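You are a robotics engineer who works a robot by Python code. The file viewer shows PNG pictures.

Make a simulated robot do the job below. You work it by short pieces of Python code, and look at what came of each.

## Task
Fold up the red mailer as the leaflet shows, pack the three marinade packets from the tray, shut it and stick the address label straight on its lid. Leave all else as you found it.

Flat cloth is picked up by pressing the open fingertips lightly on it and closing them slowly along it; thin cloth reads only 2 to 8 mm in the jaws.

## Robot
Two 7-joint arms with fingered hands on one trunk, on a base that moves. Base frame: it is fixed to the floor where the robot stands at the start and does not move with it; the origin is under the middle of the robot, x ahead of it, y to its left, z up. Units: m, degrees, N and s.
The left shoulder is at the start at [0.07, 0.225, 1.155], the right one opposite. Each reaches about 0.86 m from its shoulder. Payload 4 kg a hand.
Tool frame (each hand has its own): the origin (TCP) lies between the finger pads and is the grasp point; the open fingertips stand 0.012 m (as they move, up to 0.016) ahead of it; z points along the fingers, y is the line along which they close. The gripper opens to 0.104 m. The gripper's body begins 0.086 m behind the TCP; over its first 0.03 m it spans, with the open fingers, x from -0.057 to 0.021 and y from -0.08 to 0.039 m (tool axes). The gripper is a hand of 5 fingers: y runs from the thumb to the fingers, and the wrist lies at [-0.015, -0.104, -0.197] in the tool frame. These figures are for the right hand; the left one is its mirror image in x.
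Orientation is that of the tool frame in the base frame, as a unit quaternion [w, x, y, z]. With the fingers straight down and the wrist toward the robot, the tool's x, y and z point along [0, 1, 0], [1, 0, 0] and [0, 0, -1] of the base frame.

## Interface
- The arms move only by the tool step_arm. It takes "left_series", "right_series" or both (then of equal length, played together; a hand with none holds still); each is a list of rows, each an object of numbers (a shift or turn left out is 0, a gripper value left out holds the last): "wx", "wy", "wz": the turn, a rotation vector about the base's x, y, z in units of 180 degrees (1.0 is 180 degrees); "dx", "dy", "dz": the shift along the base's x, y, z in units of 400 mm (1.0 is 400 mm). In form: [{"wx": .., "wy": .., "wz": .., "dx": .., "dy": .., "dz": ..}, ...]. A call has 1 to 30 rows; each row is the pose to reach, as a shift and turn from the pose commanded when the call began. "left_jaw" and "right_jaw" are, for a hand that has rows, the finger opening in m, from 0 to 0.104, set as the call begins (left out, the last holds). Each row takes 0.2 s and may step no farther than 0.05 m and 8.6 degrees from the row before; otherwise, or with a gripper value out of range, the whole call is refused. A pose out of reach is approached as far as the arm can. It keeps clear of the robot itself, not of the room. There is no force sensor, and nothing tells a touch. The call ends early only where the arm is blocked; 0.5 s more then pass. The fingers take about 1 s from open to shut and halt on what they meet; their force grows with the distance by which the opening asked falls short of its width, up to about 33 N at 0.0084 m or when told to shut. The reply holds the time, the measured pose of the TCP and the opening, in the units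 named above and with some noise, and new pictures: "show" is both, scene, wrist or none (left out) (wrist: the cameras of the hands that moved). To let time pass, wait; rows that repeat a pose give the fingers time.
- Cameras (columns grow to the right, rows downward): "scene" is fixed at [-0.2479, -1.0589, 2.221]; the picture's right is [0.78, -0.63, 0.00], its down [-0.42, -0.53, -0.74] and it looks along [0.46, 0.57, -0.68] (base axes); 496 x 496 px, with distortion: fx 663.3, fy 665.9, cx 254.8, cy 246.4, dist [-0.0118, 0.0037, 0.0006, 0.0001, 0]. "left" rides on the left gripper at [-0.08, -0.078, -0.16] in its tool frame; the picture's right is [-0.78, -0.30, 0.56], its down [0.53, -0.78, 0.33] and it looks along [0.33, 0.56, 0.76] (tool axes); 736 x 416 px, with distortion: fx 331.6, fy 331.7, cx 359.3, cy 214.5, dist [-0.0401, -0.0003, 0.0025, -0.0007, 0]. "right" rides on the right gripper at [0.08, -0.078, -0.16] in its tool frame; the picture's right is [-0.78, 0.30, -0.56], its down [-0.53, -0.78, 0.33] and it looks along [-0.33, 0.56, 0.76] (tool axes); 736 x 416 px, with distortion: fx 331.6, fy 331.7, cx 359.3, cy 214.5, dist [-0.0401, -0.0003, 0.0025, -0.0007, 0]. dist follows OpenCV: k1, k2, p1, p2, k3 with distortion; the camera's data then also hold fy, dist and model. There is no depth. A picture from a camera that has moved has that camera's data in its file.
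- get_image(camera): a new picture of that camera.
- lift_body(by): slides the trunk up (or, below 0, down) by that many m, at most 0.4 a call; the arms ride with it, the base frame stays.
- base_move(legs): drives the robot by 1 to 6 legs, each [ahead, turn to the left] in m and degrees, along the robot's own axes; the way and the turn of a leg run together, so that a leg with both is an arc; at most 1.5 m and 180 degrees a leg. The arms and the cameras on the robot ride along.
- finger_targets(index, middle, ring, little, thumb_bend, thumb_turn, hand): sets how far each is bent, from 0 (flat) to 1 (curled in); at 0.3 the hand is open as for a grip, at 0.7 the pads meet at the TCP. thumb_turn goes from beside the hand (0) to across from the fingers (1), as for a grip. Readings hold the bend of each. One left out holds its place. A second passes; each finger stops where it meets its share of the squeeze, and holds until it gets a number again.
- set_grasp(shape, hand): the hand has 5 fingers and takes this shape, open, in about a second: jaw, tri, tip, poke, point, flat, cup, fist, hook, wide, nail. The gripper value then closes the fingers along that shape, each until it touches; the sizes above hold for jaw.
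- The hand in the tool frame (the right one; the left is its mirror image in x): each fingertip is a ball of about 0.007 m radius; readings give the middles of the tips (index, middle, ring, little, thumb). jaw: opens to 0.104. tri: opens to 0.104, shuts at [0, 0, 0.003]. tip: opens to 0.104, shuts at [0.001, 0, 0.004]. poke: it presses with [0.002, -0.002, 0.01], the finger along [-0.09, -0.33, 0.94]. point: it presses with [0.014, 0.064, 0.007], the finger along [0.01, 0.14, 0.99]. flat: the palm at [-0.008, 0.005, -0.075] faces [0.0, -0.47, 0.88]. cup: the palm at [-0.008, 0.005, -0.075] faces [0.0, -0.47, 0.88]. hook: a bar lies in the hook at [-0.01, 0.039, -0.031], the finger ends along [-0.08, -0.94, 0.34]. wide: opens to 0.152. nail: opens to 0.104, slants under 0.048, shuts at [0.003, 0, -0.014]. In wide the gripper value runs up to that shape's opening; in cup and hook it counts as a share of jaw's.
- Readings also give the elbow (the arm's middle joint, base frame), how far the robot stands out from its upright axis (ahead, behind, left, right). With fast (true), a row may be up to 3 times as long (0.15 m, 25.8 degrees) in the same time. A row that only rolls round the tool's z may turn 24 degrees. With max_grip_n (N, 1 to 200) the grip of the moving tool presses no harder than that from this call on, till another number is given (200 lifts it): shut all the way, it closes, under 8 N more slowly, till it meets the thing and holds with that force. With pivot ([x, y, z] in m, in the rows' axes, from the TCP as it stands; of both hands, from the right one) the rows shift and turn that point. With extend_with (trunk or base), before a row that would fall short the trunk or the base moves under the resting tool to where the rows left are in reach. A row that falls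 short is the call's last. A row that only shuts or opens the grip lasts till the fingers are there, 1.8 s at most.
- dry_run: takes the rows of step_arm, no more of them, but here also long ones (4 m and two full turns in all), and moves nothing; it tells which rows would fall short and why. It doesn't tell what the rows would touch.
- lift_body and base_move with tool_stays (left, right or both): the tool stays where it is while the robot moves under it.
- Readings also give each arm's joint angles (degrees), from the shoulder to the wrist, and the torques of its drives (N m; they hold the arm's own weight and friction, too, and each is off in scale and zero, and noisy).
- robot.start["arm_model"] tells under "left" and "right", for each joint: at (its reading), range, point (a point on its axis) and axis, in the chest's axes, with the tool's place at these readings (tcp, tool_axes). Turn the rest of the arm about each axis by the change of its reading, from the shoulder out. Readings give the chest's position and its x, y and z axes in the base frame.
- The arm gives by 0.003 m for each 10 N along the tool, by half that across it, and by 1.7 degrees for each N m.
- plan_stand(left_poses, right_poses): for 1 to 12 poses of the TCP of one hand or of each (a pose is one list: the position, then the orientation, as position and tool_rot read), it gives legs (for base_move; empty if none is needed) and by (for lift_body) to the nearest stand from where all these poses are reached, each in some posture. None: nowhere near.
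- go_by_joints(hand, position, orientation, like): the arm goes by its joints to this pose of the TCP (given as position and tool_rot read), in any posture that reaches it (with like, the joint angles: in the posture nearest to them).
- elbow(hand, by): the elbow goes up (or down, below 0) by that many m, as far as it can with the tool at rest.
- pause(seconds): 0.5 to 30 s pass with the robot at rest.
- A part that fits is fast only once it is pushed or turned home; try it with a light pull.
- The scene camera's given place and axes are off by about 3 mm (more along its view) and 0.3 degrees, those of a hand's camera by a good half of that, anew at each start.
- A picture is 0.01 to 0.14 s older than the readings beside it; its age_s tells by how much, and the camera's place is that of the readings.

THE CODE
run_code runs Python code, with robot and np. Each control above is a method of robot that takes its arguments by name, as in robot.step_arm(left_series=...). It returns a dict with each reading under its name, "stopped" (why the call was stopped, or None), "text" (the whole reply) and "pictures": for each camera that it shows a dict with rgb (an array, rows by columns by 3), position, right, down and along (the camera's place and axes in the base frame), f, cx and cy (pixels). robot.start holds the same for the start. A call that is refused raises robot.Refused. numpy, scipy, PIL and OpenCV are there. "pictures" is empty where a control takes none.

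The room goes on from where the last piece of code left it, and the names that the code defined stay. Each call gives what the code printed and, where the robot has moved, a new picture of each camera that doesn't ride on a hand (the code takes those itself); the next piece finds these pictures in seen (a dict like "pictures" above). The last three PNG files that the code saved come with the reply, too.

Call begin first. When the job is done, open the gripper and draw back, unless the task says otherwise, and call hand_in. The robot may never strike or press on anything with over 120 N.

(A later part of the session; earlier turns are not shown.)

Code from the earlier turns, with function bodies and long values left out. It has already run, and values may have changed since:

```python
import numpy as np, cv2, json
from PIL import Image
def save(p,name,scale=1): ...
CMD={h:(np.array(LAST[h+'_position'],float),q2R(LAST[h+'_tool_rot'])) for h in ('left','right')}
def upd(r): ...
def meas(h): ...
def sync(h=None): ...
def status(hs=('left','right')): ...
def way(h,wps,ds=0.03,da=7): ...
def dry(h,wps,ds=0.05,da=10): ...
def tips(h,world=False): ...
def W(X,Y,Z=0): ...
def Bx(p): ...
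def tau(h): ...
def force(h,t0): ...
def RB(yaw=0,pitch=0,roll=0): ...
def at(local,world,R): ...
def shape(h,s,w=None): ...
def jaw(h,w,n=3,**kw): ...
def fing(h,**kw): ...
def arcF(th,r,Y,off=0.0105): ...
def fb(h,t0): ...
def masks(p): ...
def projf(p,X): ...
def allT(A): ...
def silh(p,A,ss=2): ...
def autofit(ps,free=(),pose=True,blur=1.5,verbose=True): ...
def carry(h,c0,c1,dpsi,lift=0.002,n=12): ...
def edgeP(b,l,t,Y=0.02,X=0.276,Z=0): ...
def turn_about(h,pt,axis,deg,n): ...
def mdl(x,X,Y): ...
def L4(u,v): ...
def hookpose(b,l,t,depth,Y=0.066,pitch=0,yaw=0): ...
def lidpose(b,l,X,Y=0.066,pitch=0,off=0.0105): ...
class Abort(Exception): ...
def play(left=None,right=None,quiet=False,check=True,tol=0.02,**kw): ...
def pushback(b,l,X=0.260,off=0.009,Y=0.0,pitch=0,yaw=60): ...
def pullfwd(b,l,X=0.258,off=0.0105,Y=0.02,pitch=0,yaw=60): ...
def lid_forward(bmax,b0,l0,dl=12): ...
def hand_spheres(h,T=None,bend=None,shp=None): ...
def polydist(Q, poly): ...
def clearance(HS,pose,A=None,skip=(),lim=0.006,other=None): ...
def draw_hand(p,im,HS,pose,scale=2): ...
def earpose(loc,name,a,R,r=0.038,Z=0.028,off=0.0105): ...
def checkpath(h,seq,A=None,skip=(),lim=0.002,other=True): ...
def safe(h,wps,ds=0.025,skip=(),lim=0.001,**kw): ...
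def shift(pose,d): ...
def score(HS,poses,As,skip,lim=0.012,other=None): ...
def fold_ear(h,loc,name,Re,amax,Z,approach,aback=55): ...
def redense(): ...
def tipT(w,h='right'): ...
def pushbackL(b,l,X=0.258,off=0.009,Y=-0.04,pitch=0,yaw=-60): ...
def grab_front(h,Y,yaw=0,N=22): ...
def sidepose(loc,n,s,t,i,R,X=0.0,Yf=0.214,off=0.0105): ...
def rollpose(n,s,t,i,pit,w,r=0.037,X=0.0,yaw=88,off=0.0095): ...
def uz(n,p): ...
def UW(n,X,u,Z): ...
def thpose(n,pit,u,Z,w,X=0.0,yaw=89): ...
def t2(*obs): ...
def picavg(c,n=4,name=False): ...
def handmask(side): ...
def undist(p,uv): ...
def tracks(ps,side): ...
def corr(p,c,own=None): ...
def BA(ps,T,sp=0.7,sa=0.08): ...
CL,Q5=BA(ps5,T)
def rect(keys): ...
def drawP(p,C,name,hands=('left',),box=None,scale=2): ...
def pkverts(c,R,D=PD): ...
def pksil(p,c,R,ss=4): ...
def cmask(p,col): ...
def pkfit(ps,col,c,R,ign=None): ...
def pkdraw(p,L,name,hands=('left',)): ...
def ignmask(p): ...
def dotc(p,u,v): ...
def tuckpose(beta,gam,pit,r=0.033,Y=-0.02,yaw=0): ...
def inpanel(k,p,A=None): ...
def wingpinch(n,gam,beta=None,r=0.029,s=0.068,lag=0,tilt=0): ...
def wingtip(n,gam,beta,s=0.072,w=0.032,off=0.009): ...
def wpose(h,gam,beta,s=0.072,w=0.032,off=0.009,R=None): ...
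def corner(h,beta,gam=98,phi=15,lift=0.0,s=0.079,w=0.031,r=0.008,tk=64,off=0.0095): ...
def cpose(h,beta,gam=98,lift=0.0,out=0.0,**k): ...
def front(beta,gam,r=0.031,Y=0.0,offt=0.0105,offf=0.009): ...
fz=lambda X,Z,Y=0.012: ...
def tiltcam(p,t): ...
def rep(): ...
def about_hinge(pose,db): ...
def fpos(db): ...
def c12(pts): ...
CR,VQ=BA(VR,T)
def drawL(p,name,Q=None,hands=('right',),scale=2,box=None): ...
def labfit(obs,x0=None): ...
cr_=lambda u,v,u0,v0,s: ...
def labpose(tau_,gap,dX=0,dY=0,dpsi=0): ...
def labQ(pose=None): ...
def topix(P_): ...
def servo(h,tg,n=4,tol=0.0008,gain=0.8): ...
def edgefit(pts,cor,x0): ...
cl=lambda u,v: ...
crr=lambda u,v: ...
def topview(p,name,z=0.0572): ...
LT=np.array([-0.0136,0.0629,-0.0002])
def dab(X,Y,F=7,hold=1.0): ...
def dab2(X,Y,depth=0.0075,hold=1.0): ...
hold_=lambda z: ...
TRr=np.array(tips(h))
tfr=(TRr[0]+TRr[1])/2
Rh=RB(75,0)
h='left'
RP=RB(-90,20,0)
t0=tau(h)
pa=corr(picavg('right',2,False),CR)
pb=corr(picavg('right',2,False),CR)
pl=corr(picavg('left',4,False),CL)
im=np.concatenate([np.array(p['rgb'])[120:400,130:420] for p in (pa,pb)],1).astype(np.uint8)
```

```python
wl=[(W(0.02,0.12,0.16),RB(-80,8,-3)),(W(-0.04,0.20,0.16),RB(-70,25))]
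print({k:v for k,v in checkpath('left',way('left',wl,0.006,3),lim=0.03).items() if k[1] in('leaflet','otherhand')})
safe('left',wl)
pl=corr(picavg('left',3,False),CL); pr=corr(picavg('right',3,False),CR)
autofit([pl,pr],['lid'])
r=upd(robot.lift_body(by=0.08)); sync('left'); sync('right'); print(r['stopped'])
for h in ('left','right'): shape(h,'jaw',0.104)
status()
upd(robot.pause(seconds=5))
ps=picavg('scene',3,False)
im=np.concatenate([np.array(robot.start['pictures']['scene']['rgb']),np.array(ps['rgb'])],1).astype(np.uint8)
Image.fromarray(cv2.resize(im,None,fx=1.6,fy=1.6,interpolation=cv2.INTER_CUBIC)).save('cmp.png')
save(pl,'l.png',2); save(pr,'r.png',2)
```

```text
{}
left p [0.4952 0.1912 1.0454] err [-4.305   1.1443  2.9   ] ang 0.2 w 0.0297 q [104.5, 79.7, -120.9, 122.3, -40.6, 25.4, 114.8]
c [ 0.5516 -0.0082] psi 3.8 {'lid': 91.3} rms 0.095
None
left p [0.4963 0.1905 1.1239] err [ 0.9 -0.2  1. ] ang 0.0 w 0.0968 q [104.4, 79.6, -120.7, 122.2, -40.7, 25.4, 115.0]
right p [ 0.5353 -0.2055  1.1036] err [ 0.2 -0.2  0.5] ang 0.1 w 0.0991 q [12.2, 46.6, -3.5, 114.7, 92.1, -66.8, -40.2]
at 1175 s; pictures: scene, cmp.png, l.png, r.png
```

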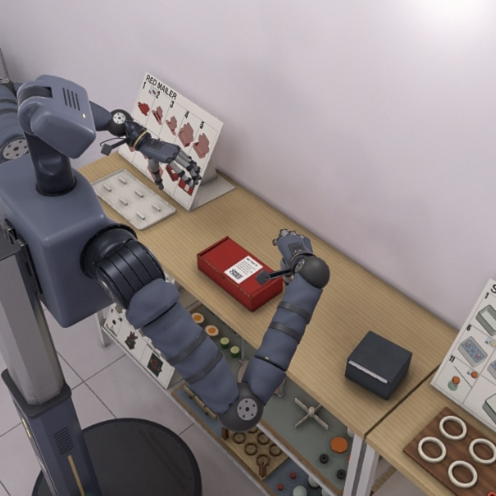

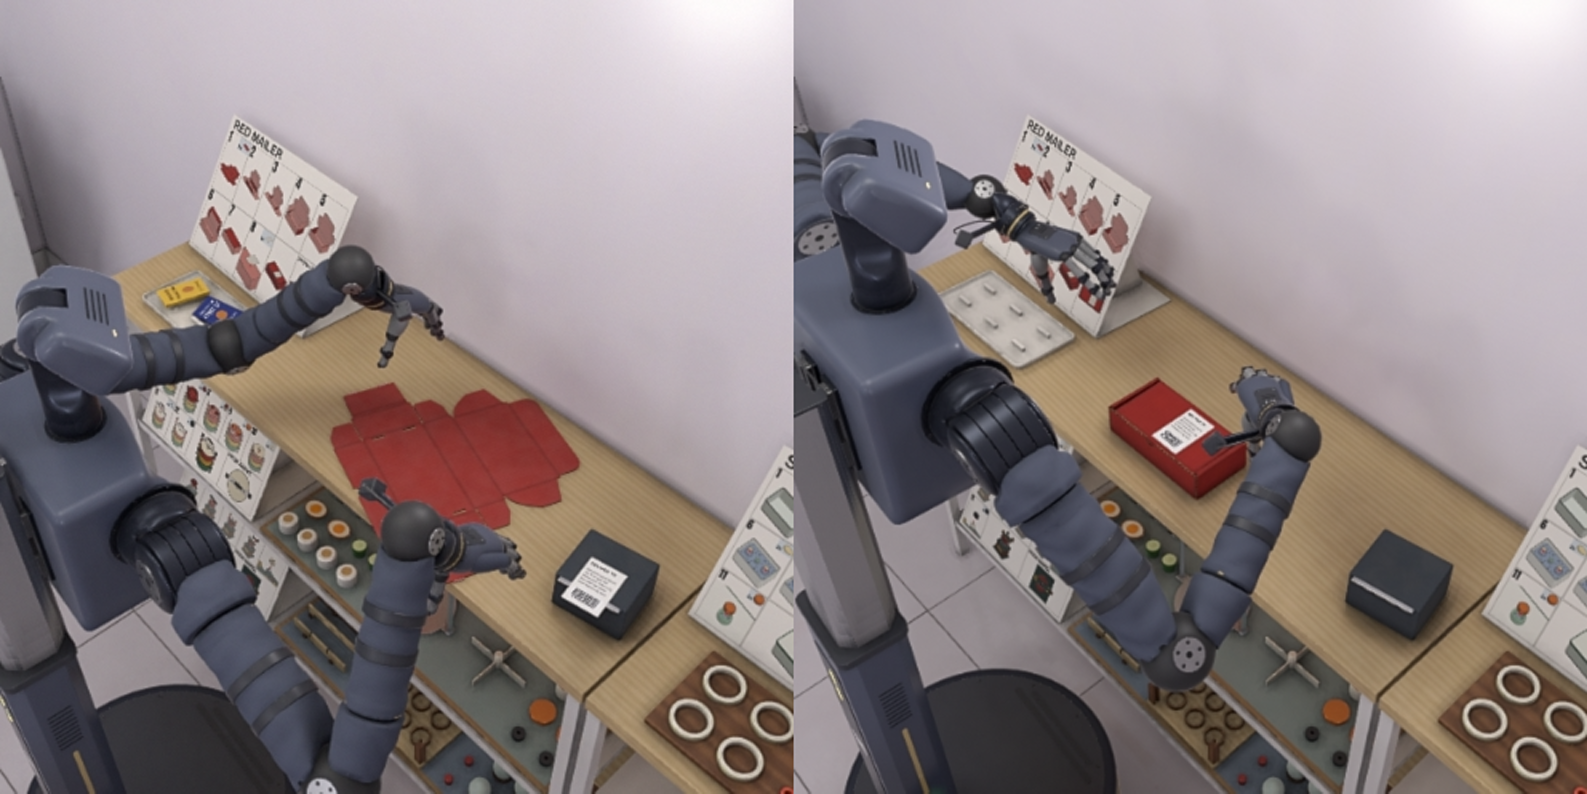

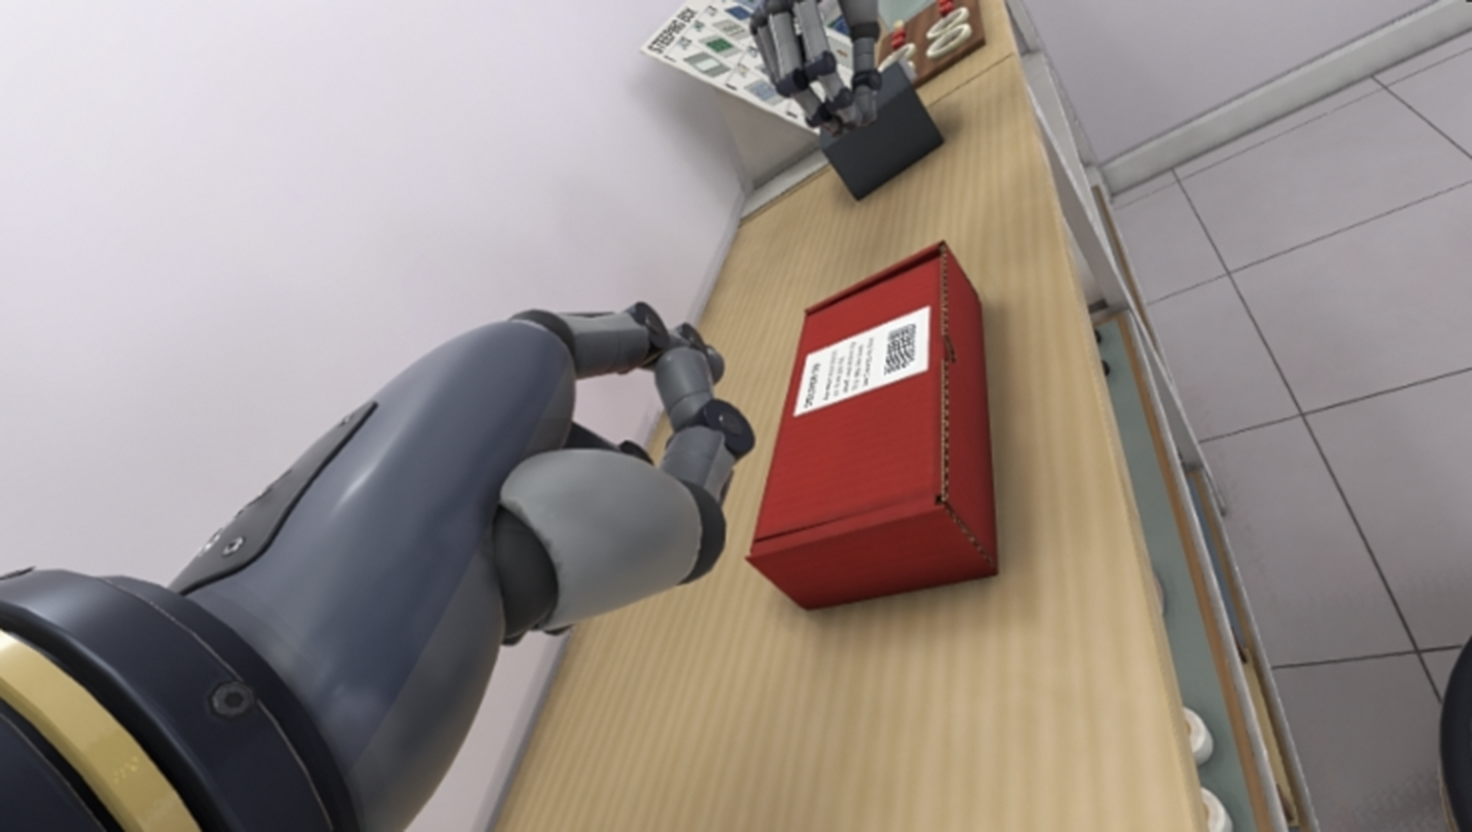

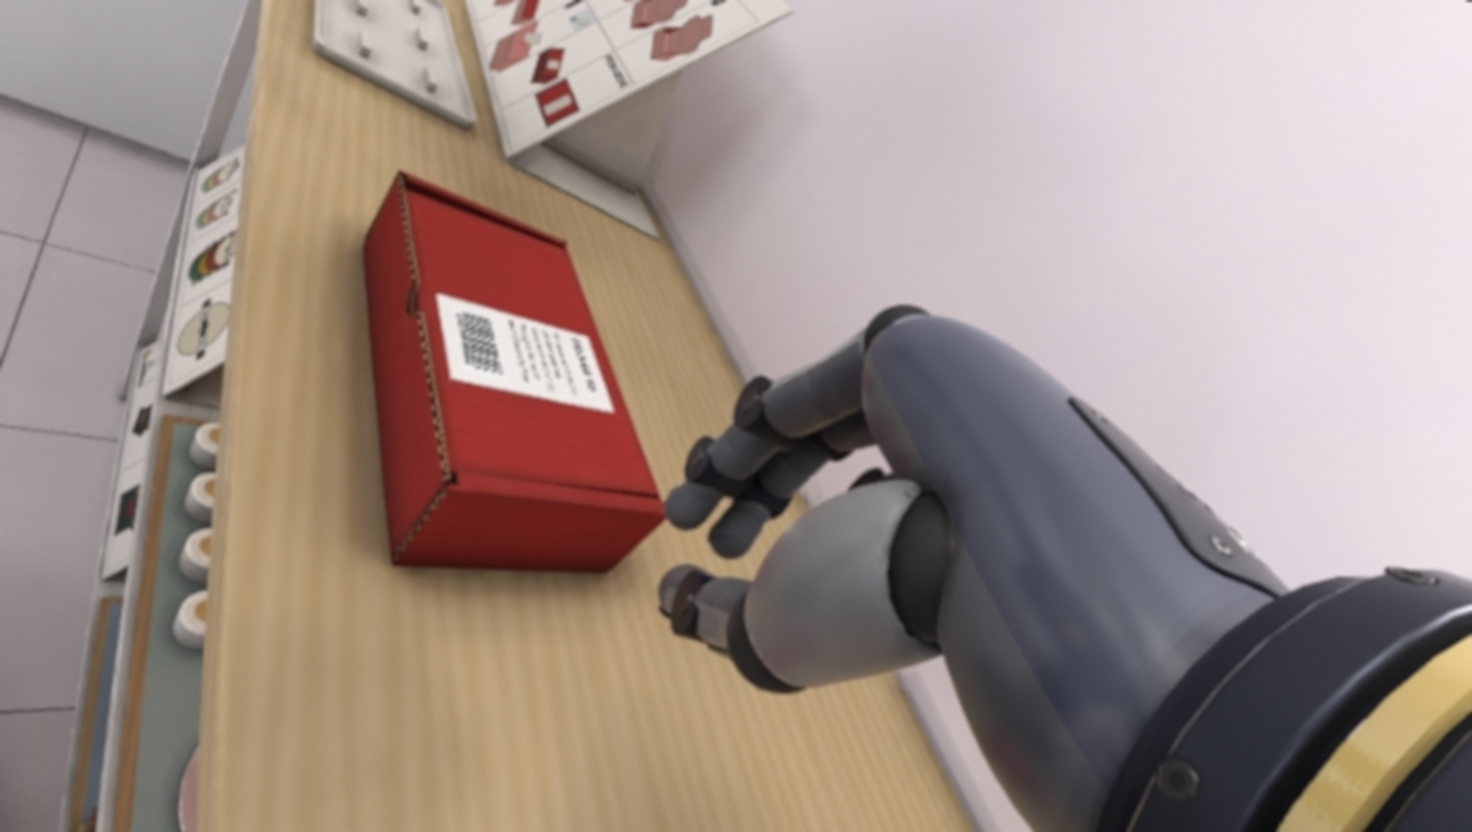

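Request:
hand_in()

```text
Handed in.
```

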